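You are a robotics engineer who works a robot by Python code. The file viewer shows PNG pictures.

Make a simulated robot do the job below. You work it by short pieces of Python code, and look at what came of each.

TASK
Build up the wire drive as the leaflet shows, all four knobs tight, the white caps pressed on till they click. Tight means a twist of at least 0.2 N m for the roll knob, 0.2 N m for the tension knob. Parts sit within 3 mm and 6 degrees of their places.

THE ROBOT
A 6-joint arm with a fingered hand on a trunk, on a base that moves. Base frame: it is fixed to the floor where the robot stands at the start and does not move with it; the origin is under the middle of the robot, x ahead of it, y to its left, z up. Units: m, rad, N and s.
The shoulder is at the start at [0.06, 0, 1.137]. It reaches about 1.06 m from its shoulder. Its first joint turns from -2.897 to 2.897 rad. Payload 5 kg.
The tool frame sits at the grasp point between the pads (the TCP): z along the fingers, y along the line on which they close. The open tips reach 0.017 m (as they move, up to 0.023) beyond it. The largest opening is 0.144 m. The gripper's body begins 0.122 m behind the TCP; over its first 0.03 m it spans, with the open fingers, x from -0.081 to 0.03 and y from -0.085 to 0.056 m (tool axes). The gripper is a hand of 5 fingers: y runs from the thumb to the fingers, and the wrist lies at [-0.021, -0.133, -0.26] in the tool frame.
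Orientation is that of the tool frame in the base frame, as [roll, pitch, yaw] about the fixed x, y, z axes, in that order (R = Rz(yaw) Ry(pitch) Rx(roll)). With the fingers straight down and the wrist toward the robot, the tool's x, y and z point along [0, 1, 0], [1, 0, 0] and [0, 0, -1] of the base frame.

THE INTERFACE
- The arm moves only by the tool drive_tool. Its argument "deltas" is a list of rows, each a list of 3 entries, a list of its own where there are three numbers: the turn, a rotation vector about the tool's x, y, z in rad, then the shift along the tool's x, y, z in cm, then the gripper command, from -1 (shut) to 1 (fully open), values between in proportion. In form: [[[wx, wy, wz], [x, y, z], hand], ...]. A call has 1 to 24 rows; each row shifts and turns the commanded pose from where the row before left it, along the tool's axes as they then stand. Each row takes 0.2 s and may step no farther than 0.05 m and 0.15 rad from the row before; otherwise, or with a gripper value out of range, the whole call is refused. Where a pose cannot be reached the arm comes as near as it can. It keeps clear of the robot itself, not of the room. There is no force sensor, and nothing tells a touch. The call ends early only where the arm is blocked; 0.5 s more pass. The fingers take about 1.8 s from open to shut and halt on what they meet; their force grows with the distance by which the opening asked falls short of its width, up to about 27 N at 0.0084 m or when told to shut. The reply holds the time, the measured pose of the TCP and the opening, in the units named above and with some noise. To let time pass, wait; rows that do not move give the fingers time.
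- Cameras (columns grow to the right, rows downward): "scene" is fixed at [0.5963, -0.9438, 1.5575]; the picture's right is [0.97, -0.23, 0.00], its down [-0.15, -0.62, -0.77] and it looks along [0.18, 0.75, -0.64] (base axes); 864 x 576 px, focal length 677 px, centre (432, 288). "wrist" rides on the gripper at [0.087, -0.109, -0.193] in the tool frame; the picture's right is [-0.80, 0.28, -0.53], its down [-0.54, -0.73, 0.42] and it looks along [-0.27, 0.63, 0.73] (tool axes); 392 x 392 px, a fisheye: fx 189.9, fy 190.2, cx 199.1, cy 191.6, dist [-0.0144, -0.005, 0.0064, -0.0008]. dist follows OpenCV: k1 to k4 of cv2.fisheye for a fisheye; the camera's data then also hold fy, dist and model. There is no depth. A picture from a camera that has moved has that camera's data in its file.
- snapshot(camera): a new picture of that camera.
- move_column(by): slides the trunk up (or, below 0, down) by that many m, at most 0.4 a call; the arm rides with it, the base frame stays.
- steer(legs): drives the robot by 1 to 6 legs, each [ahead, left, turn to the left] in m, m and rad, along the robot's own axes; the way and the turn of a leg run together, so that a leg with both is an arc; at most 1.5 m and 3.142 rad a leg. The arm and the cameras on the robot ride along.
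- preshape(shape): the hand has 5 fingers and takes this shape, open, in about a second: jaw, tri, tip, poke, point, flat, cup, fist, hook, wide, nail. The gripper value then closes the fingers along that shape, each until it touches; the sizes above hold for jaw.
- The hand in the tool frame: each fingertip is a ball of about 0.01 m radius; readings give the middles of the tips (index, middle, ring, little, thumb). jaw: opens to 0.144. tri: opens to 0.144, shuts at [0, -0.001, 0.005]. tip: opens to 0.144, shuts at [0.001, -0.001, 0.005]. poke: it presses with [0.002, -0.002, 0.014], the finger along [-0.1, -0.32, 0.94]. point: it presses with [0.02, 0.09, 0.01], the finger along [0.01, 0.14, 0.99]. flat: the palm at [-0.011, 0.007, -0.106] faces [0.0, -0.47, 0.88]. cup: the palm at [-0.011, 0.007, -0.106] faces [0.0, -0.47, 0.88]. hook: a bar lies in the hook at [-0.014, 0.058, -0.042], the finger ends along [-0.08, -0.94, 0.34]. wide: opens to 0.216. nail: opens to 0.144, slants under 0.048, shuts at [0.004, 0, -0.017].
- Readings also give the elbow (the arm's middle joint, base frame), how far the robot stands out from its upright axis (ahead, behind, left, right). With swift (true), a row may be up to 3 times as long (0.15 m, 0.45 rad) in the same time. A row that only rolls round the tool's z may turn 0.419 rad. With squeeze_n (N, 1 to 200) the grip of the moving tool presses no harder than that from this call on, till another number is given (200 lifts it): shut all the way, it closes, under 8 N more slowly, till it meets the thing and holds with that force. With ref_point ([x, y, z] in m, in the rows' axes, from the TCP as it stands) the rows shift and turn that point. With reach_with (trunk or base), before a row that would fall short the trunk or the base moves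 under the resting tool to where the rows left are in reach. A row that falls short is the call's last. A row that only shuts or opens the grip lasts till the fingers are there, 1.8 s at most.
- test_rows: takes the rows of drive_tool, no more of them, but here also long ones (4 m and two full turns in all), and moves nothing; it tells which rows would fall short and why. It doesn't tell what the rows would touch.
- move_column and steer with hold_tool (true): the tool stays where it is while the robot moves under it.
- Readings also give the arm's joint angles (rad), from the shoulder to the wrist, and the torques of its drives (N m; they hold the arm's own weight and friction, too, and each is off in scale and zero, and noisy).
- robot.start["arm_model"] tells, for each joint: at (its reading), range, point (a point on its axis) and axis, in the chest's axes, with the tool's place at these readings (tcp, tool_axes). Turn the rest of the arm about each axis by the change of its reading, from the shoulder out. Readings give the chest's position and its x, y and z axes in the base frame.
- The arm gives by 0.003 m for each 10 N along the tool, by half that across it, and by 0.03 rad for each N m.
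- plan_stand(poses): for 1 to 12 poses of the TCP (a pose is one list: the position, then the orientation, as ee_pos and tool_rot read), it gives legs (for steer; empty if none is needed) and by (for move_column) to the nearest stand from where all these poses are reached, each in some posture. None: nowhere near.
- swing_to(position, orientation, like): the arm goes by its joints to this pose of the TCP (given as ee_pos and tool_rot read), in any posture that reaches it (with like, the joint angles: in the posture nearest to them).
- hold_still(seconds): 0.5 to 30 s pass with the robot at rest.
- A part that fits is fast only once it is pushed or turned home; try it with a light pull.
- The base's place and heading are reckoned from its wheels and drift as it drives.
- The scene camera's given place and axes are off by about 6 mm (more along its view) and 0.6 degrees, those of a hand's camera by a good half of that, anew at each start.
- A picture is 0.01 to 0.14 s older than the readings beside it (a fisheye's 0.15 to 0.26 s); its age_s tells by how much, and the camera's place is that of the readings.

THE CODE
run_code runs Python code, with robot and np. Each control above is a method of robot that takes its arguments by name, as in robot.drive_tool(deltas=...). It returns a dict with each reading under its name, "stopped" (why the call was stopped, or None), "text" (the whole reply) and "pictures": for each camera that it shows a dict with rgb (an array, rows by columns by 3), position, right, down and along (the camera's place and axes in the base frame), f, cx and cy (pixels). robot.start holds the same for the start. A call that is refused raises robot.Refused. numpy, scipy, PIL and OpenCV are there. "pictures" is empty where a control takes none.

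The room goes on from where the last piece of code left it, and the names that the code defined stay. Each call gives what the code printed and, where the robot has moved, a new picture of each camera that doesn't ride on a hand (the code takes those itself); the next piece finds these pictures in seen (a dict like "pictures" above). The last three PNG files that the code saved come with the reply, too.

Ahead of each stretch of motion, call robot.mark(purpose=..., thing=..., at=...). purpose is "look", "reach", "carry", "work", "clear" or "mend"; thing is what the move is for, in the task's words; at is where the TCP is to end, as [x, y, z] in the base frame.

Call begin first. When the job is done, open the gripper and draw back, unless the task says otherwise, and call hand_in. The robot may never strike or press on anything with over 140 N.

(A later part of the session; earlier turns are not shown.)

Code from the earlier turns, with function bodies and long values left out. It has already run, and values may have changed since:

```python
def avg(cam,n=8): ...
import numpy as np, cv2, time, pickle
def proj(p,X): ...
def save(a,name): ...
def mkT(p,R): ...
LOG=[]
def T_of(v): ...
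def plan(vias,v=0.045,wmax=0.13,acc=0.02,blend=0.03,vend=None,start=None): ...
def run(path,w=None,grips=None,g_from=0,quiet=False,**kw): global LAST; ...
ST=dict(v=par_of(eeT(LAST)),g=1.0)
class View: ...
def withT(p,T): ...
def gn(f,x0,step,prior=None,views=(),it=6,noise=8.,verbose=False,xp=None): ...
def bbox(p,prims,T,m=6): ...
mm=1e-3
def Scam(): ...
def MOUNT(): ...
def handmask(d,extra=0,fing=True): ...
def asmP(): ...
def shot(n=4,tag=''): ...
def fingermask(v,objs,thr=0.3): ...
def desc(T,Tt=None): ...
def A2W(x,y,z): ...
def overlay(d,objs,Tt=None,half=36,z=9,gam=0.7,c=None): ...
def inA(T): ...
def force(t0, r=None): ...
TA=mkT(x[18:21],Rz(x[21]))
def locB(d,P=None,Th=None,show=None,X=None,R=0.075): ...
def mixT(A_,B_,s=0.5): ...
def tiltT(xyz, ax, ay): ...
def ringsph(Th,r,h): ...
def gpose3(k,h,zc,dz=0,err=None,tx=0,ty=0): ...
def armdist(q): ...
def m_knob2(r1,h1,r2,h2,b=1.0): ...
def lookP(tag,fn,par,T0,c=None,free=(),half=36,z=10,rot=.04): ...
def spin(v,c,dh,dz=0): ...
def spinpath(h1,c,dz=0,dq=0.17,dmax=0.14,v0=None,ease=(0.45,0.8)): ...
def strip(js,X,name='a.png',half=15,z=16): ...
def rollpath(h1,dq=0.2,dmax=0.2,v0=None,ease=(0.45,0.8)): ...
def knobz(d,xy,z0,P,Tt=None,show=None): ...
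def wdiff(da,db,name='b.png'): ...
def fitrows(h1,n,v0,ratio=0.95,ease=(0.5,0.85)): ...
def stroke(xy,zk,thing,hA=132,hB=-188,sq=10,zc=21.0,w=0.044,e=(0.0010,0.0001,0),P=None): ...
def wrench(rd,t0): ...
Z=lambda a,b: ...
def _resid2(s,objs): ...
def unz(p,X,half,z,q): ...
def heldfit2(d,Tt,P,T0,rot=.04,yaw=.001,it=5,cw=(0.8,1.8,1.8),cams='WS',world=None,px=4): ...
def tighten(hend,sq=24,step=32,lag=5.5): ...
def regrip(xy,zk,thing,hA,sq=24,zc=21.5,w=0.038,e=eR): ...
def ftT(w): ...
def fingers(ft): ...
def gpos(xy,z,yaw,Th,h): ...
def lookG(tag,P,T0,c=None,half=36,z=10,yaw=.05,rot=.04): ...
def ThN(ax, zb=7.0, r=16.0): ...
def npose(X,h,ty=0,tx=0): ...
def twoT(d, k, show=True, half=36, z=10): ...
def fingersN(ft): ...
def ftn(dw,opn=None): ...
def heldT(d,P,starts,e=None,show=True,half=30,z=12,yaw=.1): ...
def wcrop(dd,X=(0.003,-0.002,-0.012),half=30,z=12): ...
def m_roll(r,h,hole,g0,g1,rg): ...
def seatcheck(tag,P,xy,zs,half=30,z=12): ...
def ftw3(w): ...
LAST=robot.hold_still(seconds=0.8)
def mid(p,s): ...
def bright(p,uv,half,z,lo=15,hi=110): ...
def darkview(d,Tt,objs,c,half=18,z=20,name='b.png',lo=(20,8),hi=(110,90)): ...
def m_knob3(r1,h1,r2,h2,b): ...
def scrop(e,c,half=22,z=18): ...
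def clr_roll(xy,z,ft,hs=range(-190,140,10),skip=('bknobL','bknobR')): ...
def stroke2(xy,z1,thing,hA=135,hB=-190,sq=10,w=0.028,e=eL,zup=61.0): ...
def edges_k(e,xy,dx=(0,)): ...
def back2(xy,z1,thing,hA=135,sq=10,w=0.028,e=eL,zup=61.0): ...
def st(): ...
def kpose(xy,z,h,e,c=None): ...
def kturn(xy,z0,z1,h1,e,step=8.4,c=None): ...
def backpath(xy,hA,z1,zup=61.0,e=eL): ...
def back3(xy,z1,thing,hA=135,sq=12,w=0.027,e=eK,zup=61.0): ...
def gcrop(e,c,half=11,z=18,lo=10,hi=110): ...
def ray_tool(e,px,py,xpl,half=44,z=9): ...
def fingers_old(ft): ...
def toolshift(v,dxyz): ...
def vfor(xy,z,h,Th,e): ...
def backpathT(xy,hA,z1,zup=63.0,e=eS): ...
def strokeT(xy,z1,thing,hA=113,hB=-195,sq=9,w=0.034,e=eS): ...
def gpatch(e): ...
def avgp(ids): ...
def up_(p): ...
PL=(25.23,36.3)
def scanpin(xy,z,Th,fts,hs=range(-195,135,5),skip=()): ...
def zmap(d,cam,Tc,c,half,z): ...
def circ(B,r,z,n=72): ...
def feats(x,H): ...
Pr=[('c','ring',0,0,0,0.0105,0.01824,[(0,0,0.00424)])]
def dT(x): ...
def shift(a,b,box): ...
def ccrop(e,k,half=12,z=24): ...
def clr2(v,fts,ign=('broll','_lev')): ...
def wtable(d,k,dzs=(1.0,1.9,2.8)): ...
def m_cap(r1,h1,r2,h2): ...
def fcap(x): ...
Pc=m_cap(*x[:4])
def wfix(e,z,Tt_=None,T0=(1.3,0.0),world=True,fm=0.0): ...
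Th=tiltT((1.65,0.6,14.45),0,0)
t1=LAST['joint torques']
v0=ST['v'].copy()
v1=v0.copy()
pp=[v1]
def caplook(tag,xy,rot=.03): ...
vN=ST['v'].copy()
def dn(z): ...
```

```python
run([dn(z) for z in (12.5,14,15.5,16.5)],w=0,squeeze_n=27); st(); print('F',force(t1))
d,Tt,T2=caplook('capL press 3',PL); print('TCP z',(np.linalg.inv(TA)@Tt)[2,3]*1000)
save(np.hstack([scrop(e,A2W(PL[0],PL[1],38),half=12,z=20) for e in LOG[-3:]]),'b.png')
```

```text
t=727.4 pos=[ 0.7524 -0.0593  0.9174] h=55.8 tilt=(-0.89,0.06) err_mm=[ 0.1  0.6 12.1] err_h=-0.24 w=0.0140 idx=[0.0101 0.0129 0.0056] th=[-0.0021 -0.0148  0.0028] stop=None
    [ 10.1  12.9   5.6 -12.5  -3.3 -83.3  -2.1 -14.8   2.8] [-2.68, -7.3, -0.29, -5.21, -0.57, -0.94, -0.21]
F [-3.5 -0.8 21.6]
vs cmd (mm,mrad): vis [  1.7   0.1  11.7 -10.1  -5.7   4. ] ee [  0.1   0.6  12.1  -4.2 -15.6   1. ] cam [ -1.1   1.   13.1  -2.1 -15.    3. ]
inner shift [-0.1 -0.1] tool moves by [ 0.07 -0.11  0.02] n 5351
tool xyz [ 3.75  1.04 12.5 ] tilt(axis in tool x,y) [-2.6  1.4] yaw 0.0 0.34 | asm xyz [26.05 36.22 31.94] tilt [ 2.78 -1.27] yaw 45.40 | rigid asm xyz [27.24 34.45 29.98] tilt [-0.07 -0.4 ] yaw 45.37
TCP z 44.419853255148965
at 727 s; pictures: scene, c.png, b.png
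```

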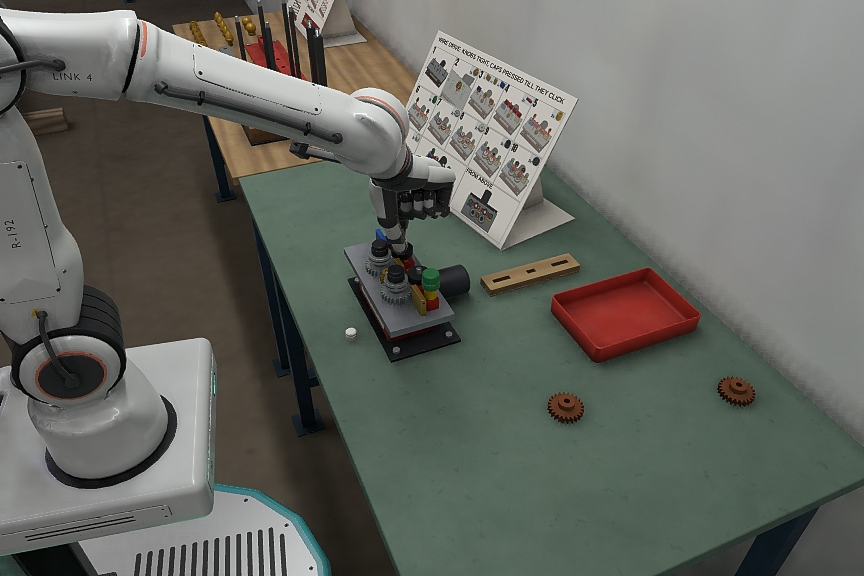

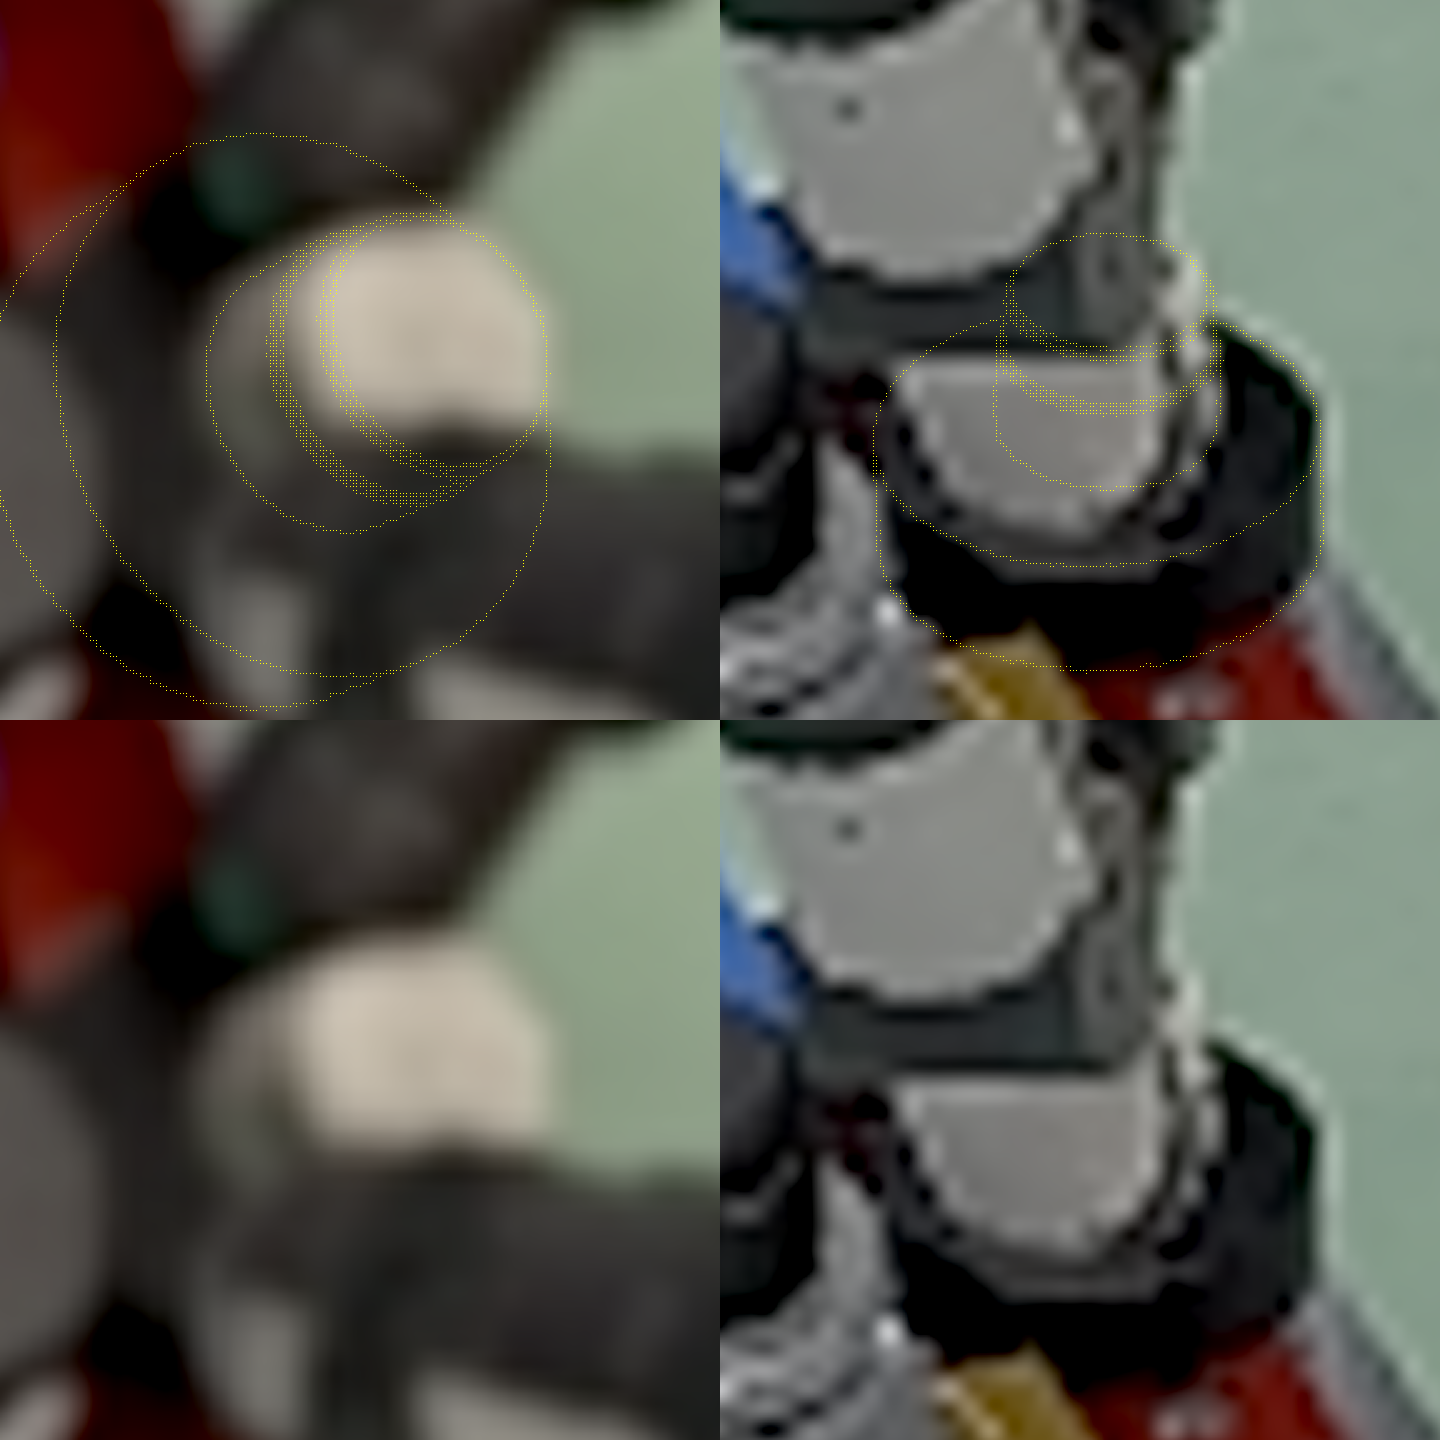

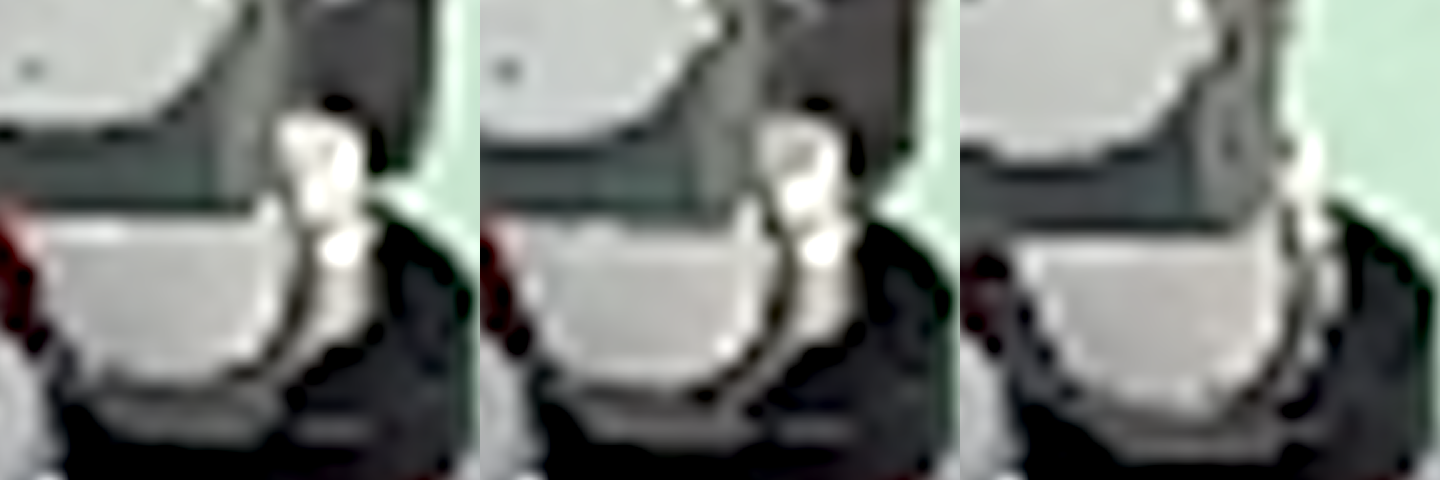

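```python
import inspect
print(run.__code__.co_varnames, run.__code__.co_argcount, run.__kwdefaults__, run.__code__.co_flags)
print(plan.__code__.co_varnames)
print([ (i,d['tag']) for i,d in enumerate(LOG)][-14:])
print(LAST['ee_pos'],LAST['tool_rot'],LAST.get('opening'))
print({k:v for k,v in LAST.items() if k not in ('pictures','text')})
print(force(t1))
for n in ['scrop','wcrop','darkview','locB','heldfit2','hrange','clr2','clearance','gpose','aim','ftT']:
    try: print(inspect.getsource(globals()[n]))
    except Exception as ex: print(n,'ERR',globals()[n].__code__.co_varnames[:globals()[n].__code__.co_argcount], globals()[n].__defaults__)
```

```text
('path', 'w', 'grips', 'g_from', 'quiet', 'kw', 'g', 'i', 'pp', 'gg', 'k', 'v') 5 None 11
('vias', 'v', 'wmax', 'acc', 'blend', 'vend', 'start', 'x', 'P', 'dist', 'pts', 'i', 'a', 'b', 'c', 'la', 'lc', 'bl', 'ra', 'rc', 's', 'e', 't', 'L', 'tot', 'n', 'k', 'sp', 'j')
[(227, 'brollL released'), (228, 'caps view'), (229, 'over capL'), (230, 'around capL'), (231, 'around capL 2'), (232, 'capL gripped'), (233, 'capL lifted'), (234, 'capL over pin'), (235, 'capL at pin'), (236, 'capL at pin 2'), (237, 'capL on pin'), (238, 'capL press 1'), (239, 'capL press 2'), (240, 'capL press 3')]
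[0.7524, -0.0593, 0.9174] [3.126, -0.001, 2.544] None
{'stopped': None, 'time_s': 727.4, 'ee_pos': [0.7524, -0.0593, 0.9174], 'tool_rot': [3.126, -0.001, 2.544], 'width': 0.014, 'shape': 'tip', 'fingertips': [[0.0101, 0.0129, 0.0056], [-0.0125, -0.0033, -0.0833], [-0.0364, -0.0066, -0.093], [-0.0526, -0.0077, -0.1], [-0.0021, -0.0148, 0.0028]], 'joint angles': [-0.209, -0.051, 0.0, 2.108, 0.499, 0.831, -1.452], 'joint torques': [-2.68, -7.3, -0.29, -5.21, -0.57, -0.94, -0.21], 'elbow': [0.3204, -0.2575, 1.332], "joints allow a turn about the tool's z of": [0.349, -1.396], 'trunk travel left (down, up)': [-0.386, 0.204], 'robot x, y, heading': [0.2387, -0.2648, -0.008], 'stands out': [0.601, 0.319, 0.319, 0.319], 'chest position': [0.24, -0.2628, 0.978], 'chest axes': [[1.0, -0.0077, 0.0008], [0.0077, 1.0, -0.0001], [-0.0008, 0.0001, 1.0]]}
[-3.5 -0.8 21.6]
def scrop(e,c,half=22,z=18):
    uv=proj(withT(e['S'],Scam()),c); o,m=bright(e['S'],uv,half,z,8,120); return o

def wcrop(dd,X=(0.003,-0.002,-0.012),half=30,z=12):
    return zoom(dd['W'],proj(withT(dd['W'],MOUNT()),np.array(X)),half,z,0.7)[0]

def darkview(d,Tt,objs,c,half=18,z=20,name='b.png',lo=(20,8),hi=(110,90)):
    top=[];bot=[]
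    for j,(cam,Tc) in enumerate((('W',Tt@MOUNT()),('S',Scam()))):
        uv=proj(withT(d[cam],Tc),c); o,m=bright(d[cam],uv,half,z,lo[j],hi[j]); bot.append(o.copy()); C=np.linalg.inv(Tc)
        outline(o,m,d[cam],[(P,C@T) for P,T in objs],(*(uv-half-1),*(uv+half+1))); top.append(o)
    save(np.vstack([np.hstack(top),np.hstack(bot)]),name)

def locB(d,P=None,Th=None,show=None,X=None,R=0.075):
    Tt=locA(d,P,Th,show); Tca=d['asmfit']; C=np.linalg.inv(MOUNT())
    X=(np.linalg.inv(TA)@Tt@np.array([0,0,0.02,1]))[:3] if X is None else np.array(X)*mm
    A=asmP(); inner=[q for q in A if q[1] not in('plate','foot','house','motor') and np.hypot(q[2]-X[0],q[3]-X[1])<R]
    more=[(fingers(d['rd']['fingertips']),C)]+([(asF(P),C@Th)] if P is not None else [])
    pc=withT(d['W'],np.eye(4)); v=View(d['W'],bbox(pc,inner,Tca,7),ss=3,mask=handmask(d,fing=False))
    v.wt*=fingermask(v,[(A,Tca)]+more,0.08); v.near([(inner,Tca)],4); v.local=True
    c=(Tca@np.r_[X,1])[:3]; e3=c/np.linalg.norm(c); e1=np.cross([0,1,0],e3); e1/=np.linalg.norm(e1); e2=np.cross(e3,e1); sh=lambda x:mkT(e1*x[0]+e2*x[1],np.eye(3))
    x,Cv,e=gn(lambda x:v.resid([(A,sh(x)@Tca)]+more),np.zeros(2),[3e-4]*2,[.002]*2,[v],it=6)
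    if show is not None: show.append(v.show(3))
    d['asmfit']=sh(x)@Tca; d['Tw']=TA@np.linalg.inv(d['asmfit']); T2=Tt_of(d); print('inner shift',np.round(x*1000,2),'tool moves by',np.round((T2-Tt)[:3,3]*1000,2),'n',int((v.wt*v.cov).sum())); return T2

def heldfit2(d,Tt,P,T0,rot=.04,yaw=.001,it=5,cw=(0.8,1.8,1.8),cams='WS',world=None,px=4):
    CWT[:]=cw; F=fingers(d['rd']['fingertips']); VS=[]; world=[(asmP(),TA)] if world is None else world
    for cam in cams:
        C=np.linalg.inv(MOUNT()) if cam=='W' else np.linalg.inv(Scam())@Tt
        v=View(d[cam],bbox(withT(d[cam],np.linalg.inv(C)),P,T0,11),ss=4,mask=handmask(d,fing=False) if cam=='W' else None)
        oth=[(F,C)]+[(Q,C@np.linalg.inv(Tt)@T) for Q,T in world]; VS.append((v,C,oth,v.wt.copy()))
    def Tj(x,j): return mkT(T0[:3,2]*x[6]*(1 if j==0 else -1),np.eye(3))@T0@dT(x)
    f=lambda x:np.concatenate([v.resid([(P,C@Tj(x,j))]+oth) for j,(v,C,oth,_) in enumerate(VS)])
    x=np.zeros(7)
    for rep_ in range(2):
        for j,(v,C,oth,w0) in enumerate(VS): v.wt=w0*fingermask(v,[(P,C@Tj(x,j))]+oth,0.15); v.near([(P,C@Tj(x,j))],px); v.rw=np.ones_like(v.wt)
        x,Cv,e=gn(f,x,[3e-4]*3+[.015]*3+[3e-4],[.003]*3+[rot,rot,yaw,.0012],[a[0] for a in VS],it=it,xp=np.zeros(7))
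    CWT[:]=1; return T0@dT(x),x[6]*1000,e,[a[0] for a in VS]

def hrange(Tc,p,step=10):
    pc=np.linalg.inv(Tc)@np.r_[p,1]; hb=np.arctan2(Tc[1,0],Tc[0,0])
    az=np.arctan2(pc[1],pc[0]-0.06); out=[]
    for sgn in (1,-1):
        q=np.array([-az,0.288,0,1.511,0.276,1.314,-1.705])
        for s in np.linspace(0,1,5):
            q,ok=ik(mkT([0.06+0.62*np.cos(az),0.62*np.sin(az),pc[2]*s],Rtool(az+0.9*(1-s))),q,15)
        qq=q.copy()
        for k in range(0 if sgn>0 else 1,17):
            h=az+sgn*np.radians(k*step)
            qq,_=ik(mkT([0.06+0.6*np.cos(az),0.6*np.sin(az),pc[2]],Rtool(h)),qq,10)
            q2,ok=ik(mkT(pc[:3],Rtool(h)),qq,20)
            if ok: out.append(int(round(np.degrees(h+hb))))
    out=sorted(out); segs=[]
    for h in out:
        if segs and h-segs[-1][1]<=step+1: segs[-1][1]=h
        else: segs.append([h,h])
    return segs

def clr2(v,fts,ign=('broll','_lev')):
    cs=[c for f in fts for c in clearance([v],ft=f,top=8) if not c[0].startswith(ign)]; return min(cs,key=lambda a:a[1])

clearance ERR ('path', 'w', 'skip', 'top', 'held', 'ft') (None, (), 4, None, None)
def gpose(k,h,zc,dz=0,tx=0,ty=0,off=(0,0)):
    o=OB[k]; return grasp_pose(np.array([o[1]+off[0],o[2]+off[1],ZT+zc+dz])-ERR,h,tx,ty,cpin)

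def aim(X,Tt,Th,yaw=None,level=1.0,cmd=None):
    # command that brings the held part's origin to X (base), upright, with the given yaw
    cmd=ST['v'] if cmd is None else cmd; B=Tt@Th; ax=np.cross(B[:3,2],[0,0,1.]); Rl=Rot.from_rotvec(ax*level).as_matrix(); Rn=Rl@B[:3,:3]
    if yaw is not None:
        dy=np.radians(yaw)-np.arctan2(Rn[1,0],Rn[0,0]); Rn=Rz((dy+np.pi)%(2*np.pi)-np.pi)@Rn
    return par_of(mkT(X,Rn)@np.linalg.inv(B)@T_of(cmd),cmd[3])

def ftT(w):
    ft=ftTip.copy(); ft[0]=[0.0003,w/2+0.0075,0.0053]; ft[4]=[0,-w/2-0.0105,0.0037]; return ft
at 727 s; pictures: none, as the robot has not moved
```

```python
c=A2W(PL[0],PL[1],38)
ims=[scrop(LOG[i],c,half=20,z=12) for i in (237,238,239,240)]
w=[wcrop(LOG[i],X=(0.003,0,0.008),half=40,z=6) for i in (237,238,239,240)]
print([a.shape for a in ims],[a.shape for a in w])
save(np.vstack([np.hstack([a[:480,:480] for a in ims]),np.hstack([a[:480,:480] for a in w])]),'c.png')
```

```text
[(480, 480, 3), (480, 480, 3), (480, 480, 3), (480, 480, 3)] [(480, 480, 3), (480, 480, 3), (480, 480, 3), (480, 480, 3)]
at 727 s; pictures: c.png
```

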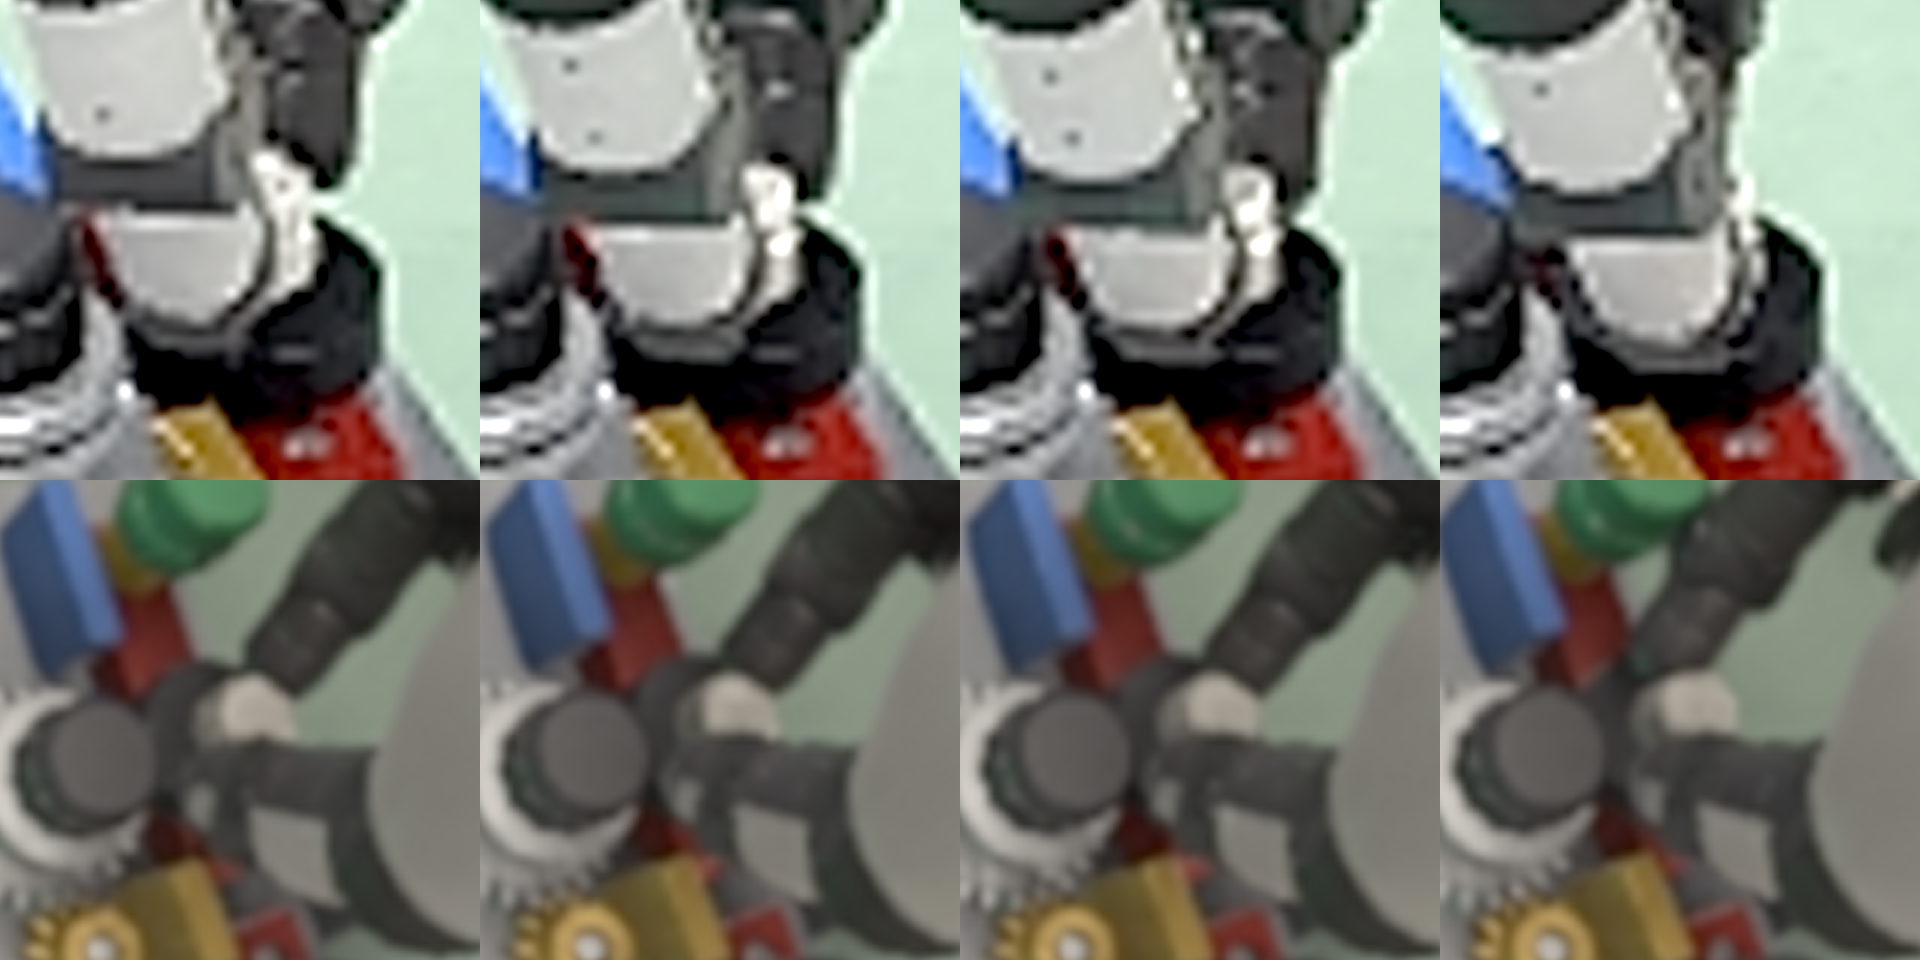

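```python
robot.mark(purpose='work',thing='left white cap',at=[float(x) for x in dn(4)[:3]])
r=run([dn(11),dn(7)]); print(force(t1)); st()
r=run([dn(5),dn(4)],w=0.027,squeeze_n=27); print(force(t1)); st(); print(LAST['ee_pos'],LAST['width'])
d,Tt,T2=caplook('capL released',PL)
```

```text
t=728.1 pos=[ 0.7512 -0.0587  0.9189] h=55.9 tilt=(-0.26,0.23) err_mm=[-1.1  1.2  4.1] err_h=-0.12 w=0.0138 idx=[0.0097 0.0135 0.0055] th=[-0.0036 -0.0135  0.0034] stop=None
[-0.7  2.   5.4]
    [  9.7  13.5   5.5 -12.5  -3.3 -83.3  -3.6 -13.5   3.4] [-2.57, -15.06, -0.28, -11.56, 0.38, -0.5, 0.0]
t=728.9 pos=[ 0.7518 -0.0593  0.9188] h=56.3 tilt=(0.09,-0.17) err_mm=[-0.5  0.6  1. ] err_h=0.28 w=0.0185 idx=[0.0101 0.0168 0.0051] th=[-0.0043 -0.0179  0.0026] stop=None
[ 0.1 -0.5 -0.4]
    [ 10.1  16.8   5.1 -12.5  -3.3 -83.3  -4.3 -17.9   2.6] [-3.25, -17.48, -0.1, -14.08, 1.44, 0.02, 0.32]
[0.7518, -0.0593, 0.9188] 0.0185
vs cmd (mm,mrad): vis [-0.9  0.8  0.3  7.2  0.2 -5.5] ee [-0.5  0.6  1.   4.8  1.6 -3. ] cam [-1.8  0.7  2.3  7.3  0.9 -2.9]
inner shift [ 0.08 -0.1 ] tool moves by [-0.08 -0.08 -0.07] n 5204
tool xyz [ 0.46  1.43 12.14] tilt(axis in tool x,y) [ 6.4 -0.8] yaw 0.0 -0.22 | asm xyz [26.02 35.26 33.29] tilt [-5.4  4. ] yaw 46.41 | rigid asm xyz [24.6  35.47 30.97] tilt [-0.22  0.23] yaw 46.36
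at 729 s; pictures: scene, c.png
```

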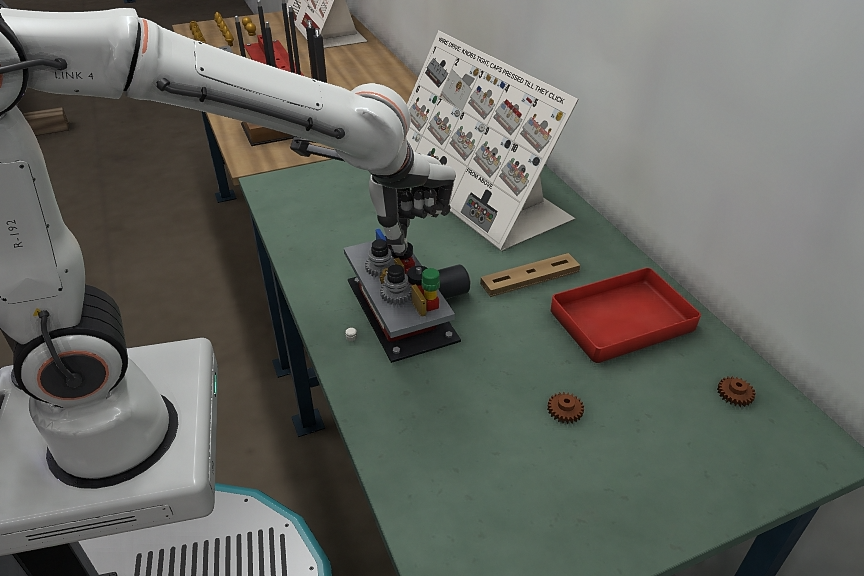

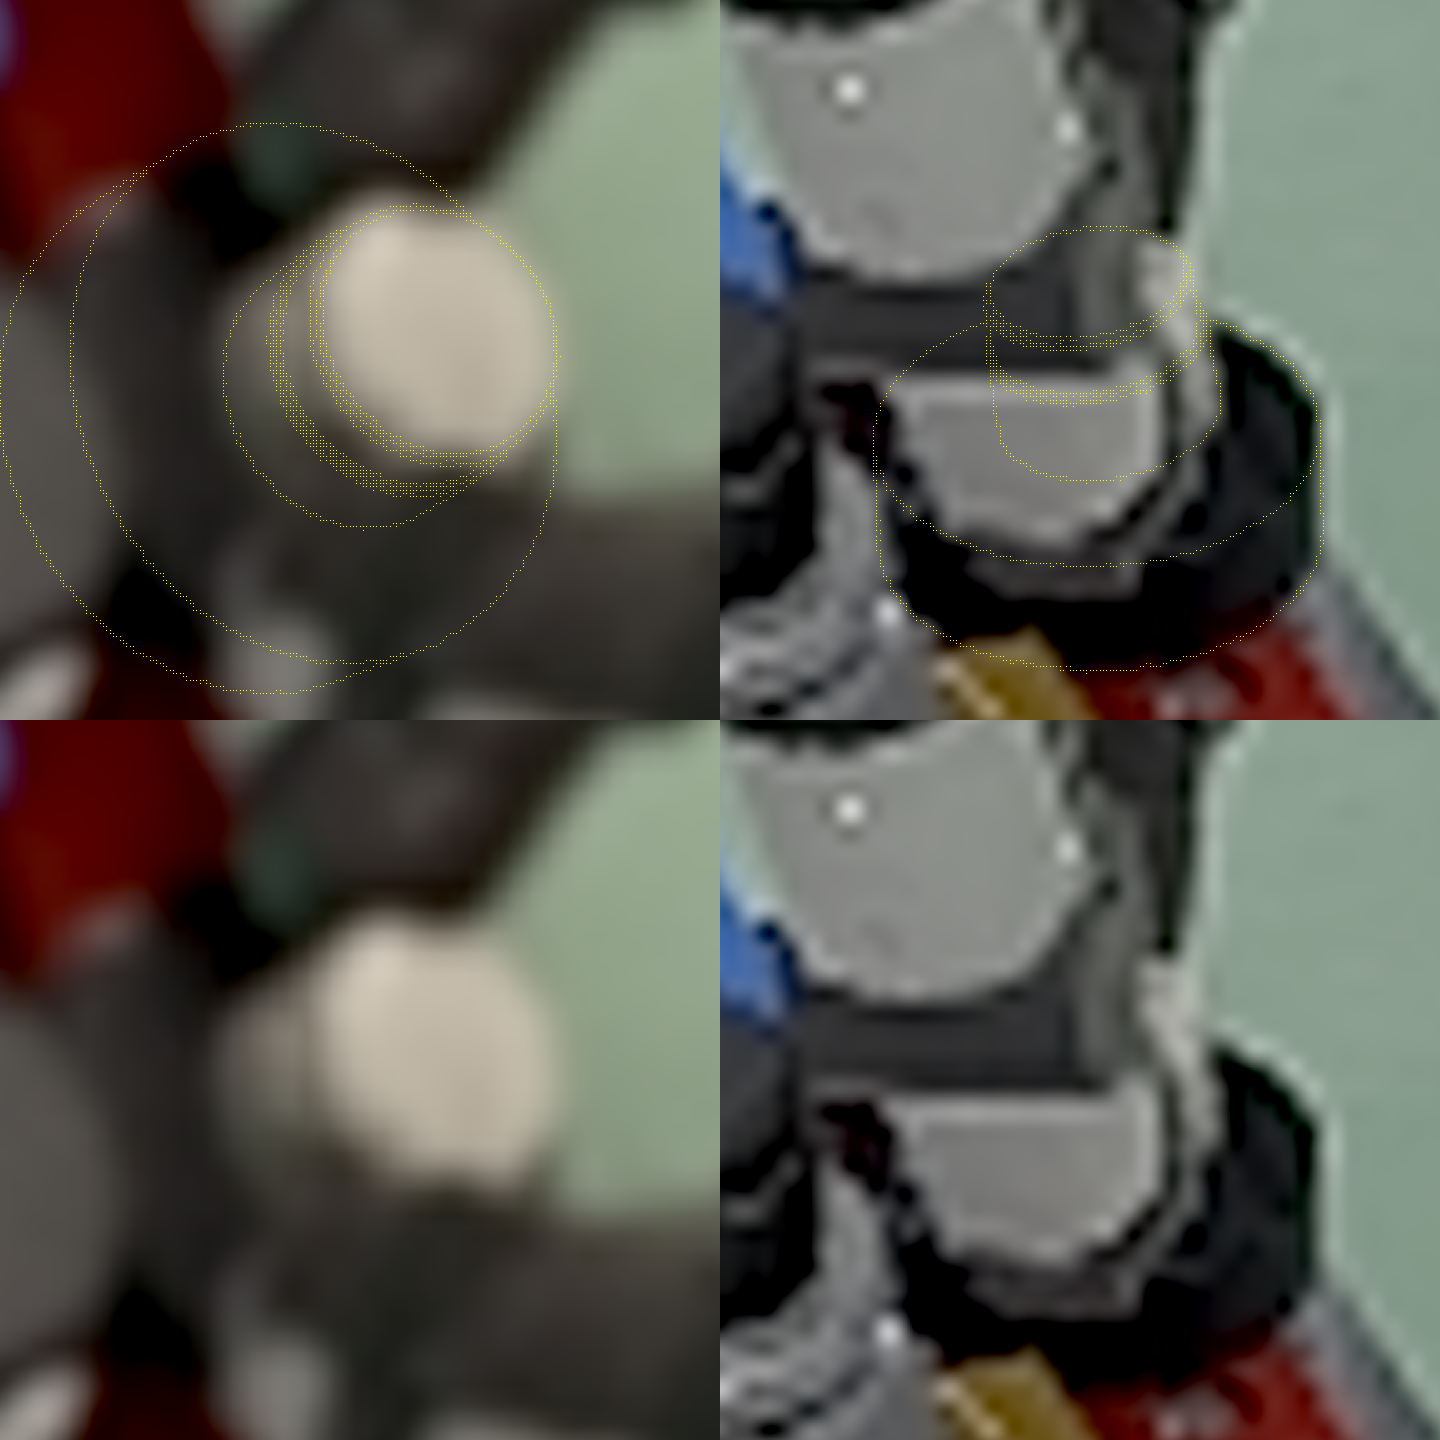

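```python
r=robot.snapshot(camera='wrist'); print({k:v for k,v in r.items() if k not in ('pictures','text')}); print(r['text'][:600])
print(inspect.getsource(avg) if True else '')
```

```text
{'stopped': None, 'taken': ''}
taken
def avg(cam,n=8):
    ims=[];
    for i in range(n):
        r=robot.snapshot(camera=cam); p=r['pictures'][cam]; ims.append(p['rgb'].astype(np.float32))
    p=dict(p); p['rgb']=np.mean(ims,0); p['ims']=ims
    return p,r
at 729 s; pictures: none, as the robot has not moved
```

```python
def capzW(d,xy,z0=32,P=None,show=None,free=False):
    P=Pc if P is None else P
    if 'asmfit' not in d: locB(d)
    Tca=d['asmfit']; C=np.linalg.inv(MOUNT())
    T=lambda x:Tca@mkT([xy[0]*mm+x[1],xy[1]*mm+x[2],x[0]],np.eye(3))
    oth=[(fingers(d['rd']['fingertips']),C),(asmP(),Tca)]
    x0=np.array([z0*mm,0,0]); v=View(d['W'],bbox(withT(d['W'],np.eye(4)),P,T(x0),8),ss=6,mask=handmask(d,fing=False))
    v.wt*=fingermask(v,[(P,T(x0))]+oth,0.15); v.near([(P,T(x0))],3)
    s=.001 if free else 1e-6
    x,Cv,e=gn(lambda x:v.resid([(P,T(x))]+oth),x0,[4e-4]*3,[.004,s,s],[v],it=7,xp=x0)
    if show is not None: show.append(v.show(6))
    return np.round(x*1000,2),round(e,2)
sh=[]
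for i in (237,238,239,240,241):
    print(i,LOG[i]['tag'],capzW(LOG[i],PL,show=sh),capzW(LOG[i],PL,free=True))
print([a.shape for a in sh])
H=min(a.shape[0] for a in sh); W_=min(a.shape[1] for a in sh)
save(np.vstack([a[:H,:W_] for a in sh]),'c.png')
```

```text
237 capL on pin (array([35.,  0.,  0.]), 3.48) (array([33.5 ,  1.5 ,  0.32]), 3.37)
238 capL press 1 (array([34.49,  0.  , -0.  ]), 3.29) (array([31.96,  1.42, -0.27]), 3.62)
239 capL press 2 (array([33.27, -0.  , -0.  ]), 2.3) (array([31.73,  1.01,  0.05]), 2.24)
240 capL press 3 (array([34.,  0., -0.]), 3.18) (array([32.3 ,  1.  , -0.07]), 2.92)
241 capL released (array([34.23,  0.  , -0.  ]), 3.3) (array([31.71,  1.43, -0.23]), 3.19)
[(192, 576, 3), (192, 594, 3), (198, 612, 3), (198, 594, 3), (192, 594, 3)]
at 729 s; pictures: c.png
```

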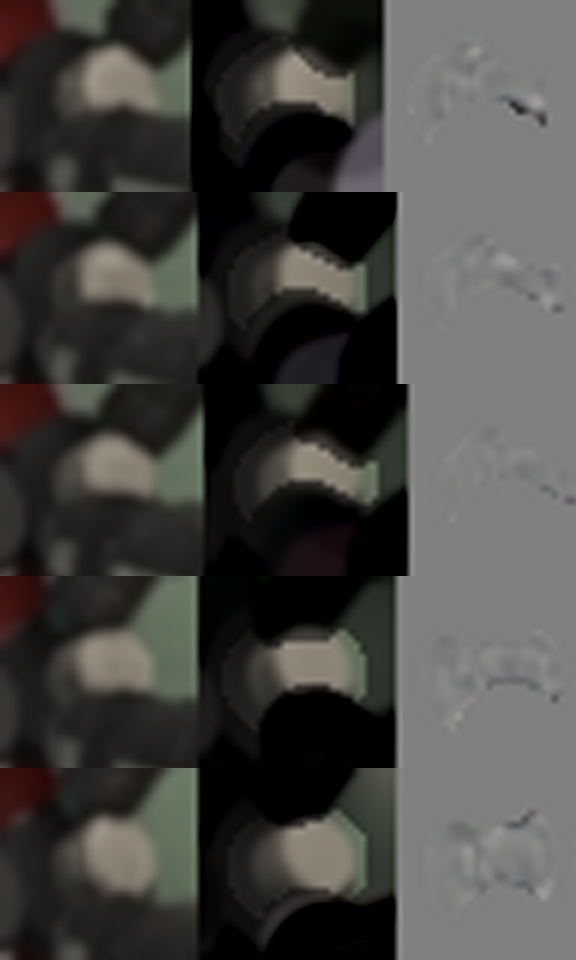

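```python
vU=dn(4-27)
robot.mark(purpose='reach',thing='left white cap',at=[float(x) for x in vU[:3]])
r=run(plan([vU]),w=0.027); st()
r=robot.preshape(shape='poke'); LAST.update({k:v for k,v in r.items() if k not in('pictures',)}); ST['g']=1.0
print(np.round(np.array(LAST['fingertips'])*1000,1), LAST['width'], LAST['ee_pos'], LAST['tool_rot'])
d=shot(7,'poke over capL'); 
c=A2W(PL[0],PL[1],42)
save(np.hstack([scrop(d,c,half=30,z=12)[:720,:720],wcrop(d,X=(0.003,0,0.02),half=60,z=6)[:720,:720]]),'c.png')
```

```text
t=730.1 pos=[ 0.7514 -0.0594  0.945 ] h=56.3 tilt=(0.09,-0.29) err_mm=[-0.9  0.5  0.2] err_h=0.28 w=0.0279 idx=[0.0006 0.0241 0.0059] th=[-0.0005 -0.0246  0.0035] stop=None
    [  0.6  24.1   5.9 -11.6  -5.4 -67.5  -0.5 -24.6   3.5] [-1.98, -16.98, -0.24, -14.26, 1.28, -0.06, 0.29]
[[  3.9   8.8   6.6]
 [-11.9  -5.8 -60.8]
 [-35.8  -9.9 -74.8]
 [-52.6 -12.1 -79.7]
 [ 12.7  -1.5 -56.2]] 0.0001 [0.7512, -0.0596, 0.9449] [-3.14, 0.005, 2.553]
at 732 s; pictures: scene, c.png
```

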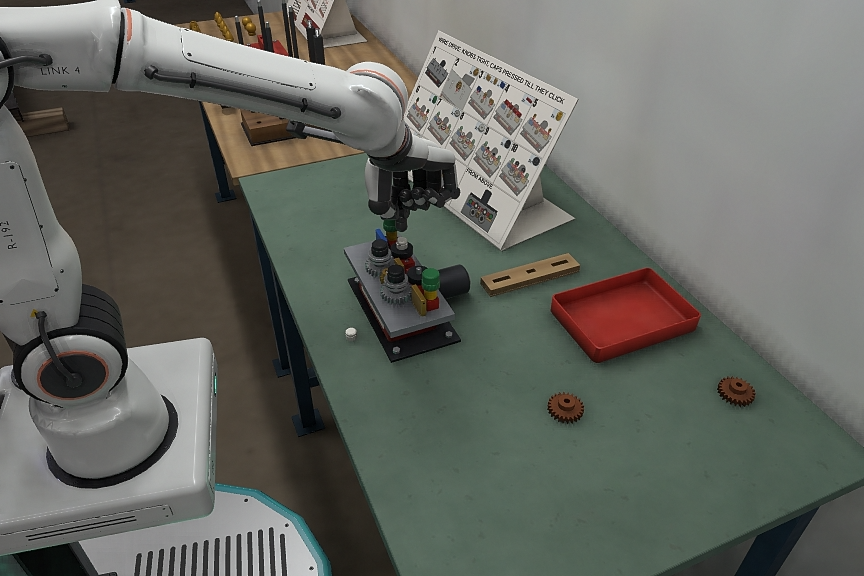

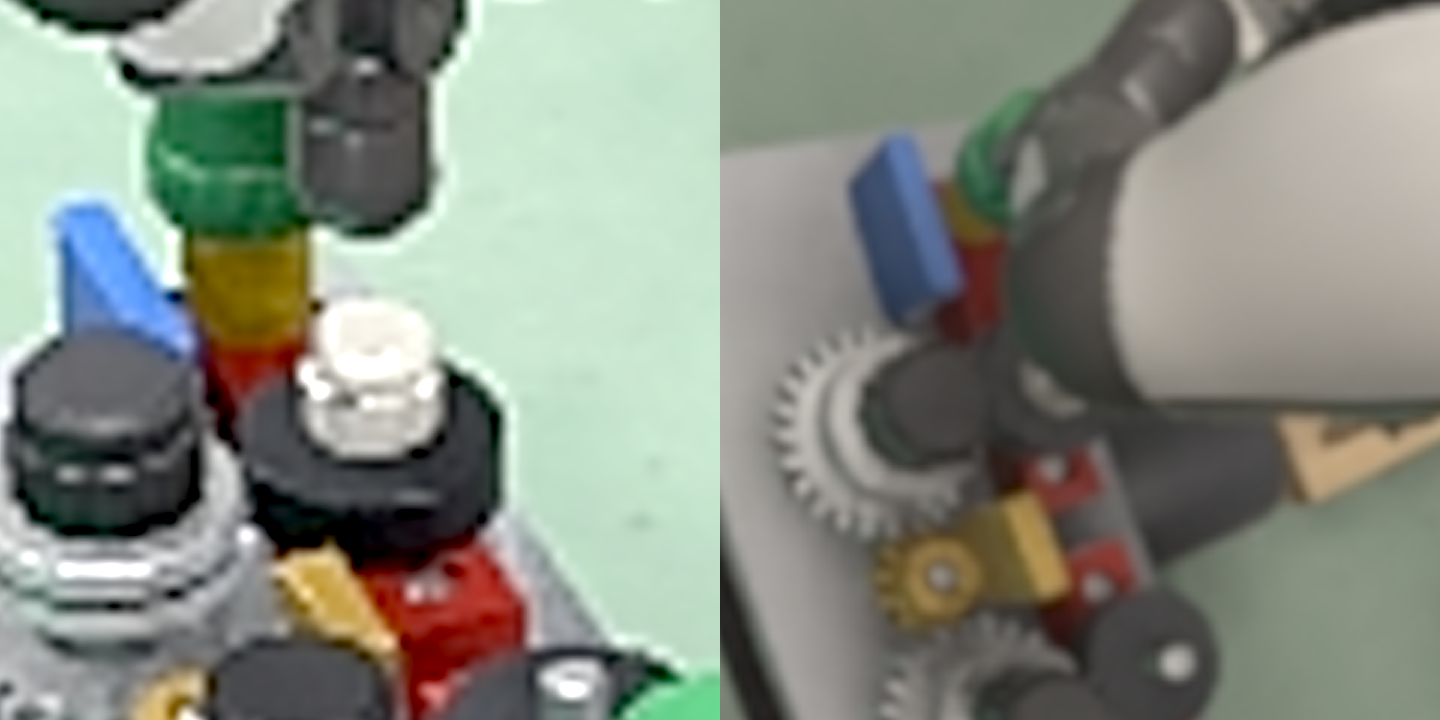

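```python
def capzS(d,xy,z0=32,free=False,show=None):
    C=np.linalg.inv(Scam()); T=lambda x:TA@mkT([xy[0]*mm+x[1],xy[1]*mm,x[0]],np.eye(3))
    oth=[(asmP(),C@TA)]
    x0=np.array([z0*mm,0]); v=View(d['S'],bbox(withT(d['S'],Scam()),Pc,T(x0),8),ss=8); v.near([(Pc,C@T(x0))],3)
    x,Cv,e=gn(lambda x:v.resid([(Pc,C@T(x))]+oth),x0,[4e-4]*2,[.004,.001 if free else 1e-6],[v],it=8,xp=x0)
    if show is not None: show.append(v.show(8))
    return np.round(x*1000,2),round(e,2)
sh=[]
dB=d
for z0 in (31,33,35): print(capzS(d,PL,z0,show=sh),capzS(d,PL,z0,True))
save(sh[1],'c.png')
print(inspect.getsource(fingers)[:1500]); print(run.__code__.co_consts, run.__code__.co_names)
```

```text
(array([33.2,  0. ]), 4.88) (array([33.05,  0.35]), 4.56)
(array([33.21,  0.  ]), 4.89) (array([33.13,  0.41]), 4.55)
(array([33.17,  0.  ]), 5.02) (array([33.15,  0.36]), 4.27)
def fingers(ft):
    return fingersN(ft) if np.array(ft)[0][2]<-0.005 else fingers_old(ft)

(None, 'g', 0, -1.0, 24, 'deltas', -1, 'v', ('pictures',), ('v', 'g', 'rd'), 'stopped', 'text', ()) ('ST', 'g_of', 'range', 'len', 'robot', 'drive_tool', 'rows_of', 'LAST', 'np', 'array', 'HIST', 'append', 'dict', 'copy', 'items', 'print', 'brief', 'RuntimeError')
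at 732 s; pictures: c.png
```

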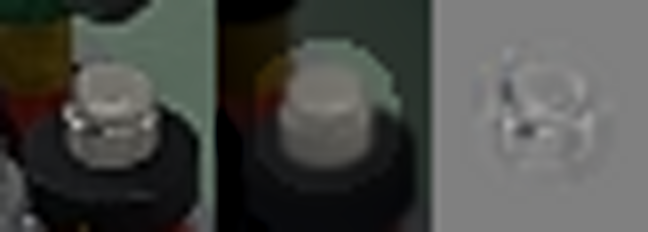

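```python
eP=np.array([-0.0009,0.0005,-0.0003])
def vpoke(xy,z,h,tip,e=eP): return vfor(xy,z,h,mkT(np.array(tip)*mm,np.eye(3)),e)
v1=vpoke(PL,46.4+4,56,(2.5,0,14)); print(v1, ST['v'])
robot.mark(purpose='reach',thing='left white cap',at=[float(x) for x in v1[:3]])
r=run(plan([v1])); st(); t2=LAST['joint torques']
d=shot(5,'poke near capL')
Tt=mkT(np.array(LAST['ee_pos'])+[-0.0004,0.0002,-0.0007],T_of(ST['v'])[:3,:3]); ft=np.array(LAST['fingertips'])[0]
print('ball in asm',(np.linalg.inv(TA)@Tt@np.r_[ft,1])[:3]*1000)
save(np.hstack([scrop(d,c,half=30,z=12)[:720,:720],wcrop(d,X=(0.003,0,0.02),half=60,z=6)[:720,:720]]),'c.png')
```

```text
[ 0.7537 -0.0587  0.9374  0.9774  0.      0.    ] [ 0.7523 -0.0599  0.9448  0.9774  0.      0.    ]
t=732.3 pos=[ 0.7508 -0.0573  0.9386] h=56.3 tilt=(0.21,-0.06) err_mm=[-2.9  1.4  1.2] err_h=0.28 w=0.0001 idx=[0.0051 0.0018 0.0037] th=[ 0.009  -0.0052 -0.0582] stop=None
    [  5.1   1.8   3.7 -11.6  -5.1 -67.7   9.   -5.2 -58.2] [-2.09, -17.81, -0.23, -14.04, 1.4, -0.19, 0.22]
ball in asm [22.407  40.9362 61.5487]
at 732 s; pictures: scene, c.png
```

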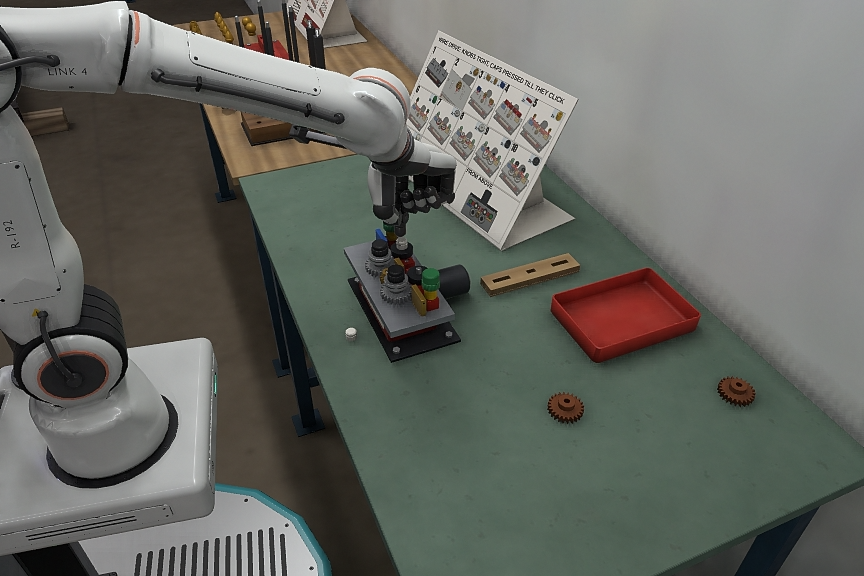

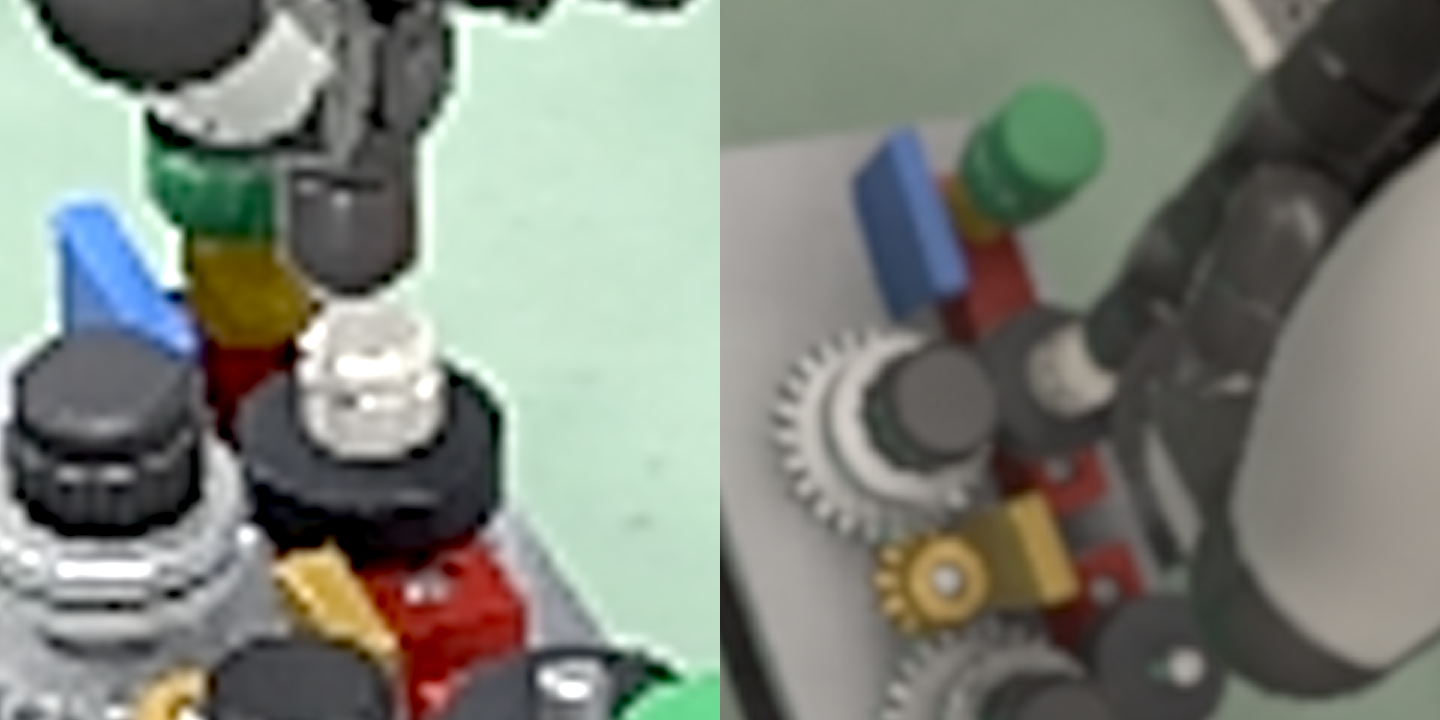

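```python
Tt=locB(d); print((np.linalg.inv(TA)@Tt@np.r_[ft,1])[:3]*1000)
o=overlay(d,[(Pc,TA@mkT([PL[0]*mm,PL[1]*mm,0.03315],np.eye(3)))],Tt,half=24,z=15,c=A2W(PL[0],PL[1],50))
import cv2
ims=[]
for cam,Tc in (('W',Tt@MOUNT()),('S',Scam())):
    cc=A2W(PL[0],PL[1],52); p=withT(d[cam],Tc); uv=proj(p,cc); im,m=bright(d[cam],uv,24,15,8,140); im=np.ascontiguousarray(im)
    bc=(Tt@np.r_[ft,1])[:3]
    los=bc-Tc[:3,3]; los/=np.linalg.norm(los); a=np.cross(los,[0,0,1.]); a/=np.linalg.norm(a); b=np.cross(los,a)
    for r_ in (0.0085,):
        for t in np.linspace(0,2*np.pi,60):
            q=m(proj(p,bc+r_*(a*np.cos(t)+b*np.sin(t)))) if callable(m) else None
            if q is not None: cv2.circle(im,(int(q[0]),int(q[1])),2,(255,255,0),-1)
    ims.append(im)
print(type(m)); save(np.hstack(ims),'c.png')
```

```text
vs cmd (mm,mrad): vis [-1.9  0.3  1.8  9.4  0.2 -3.4] ee [-2.9  1.4  1.2  4.8  3.6 -1. ] cam [ 0.4  1.   0.1  7.9  1.3 -1.1]
inner shift [0.05 0.06] tool moves by [-0.04  0.06 -0.01] n 5297
[23.5338 39.4208 62.7722]
<class 'function'>
at 732 s; pictures: c.png
```

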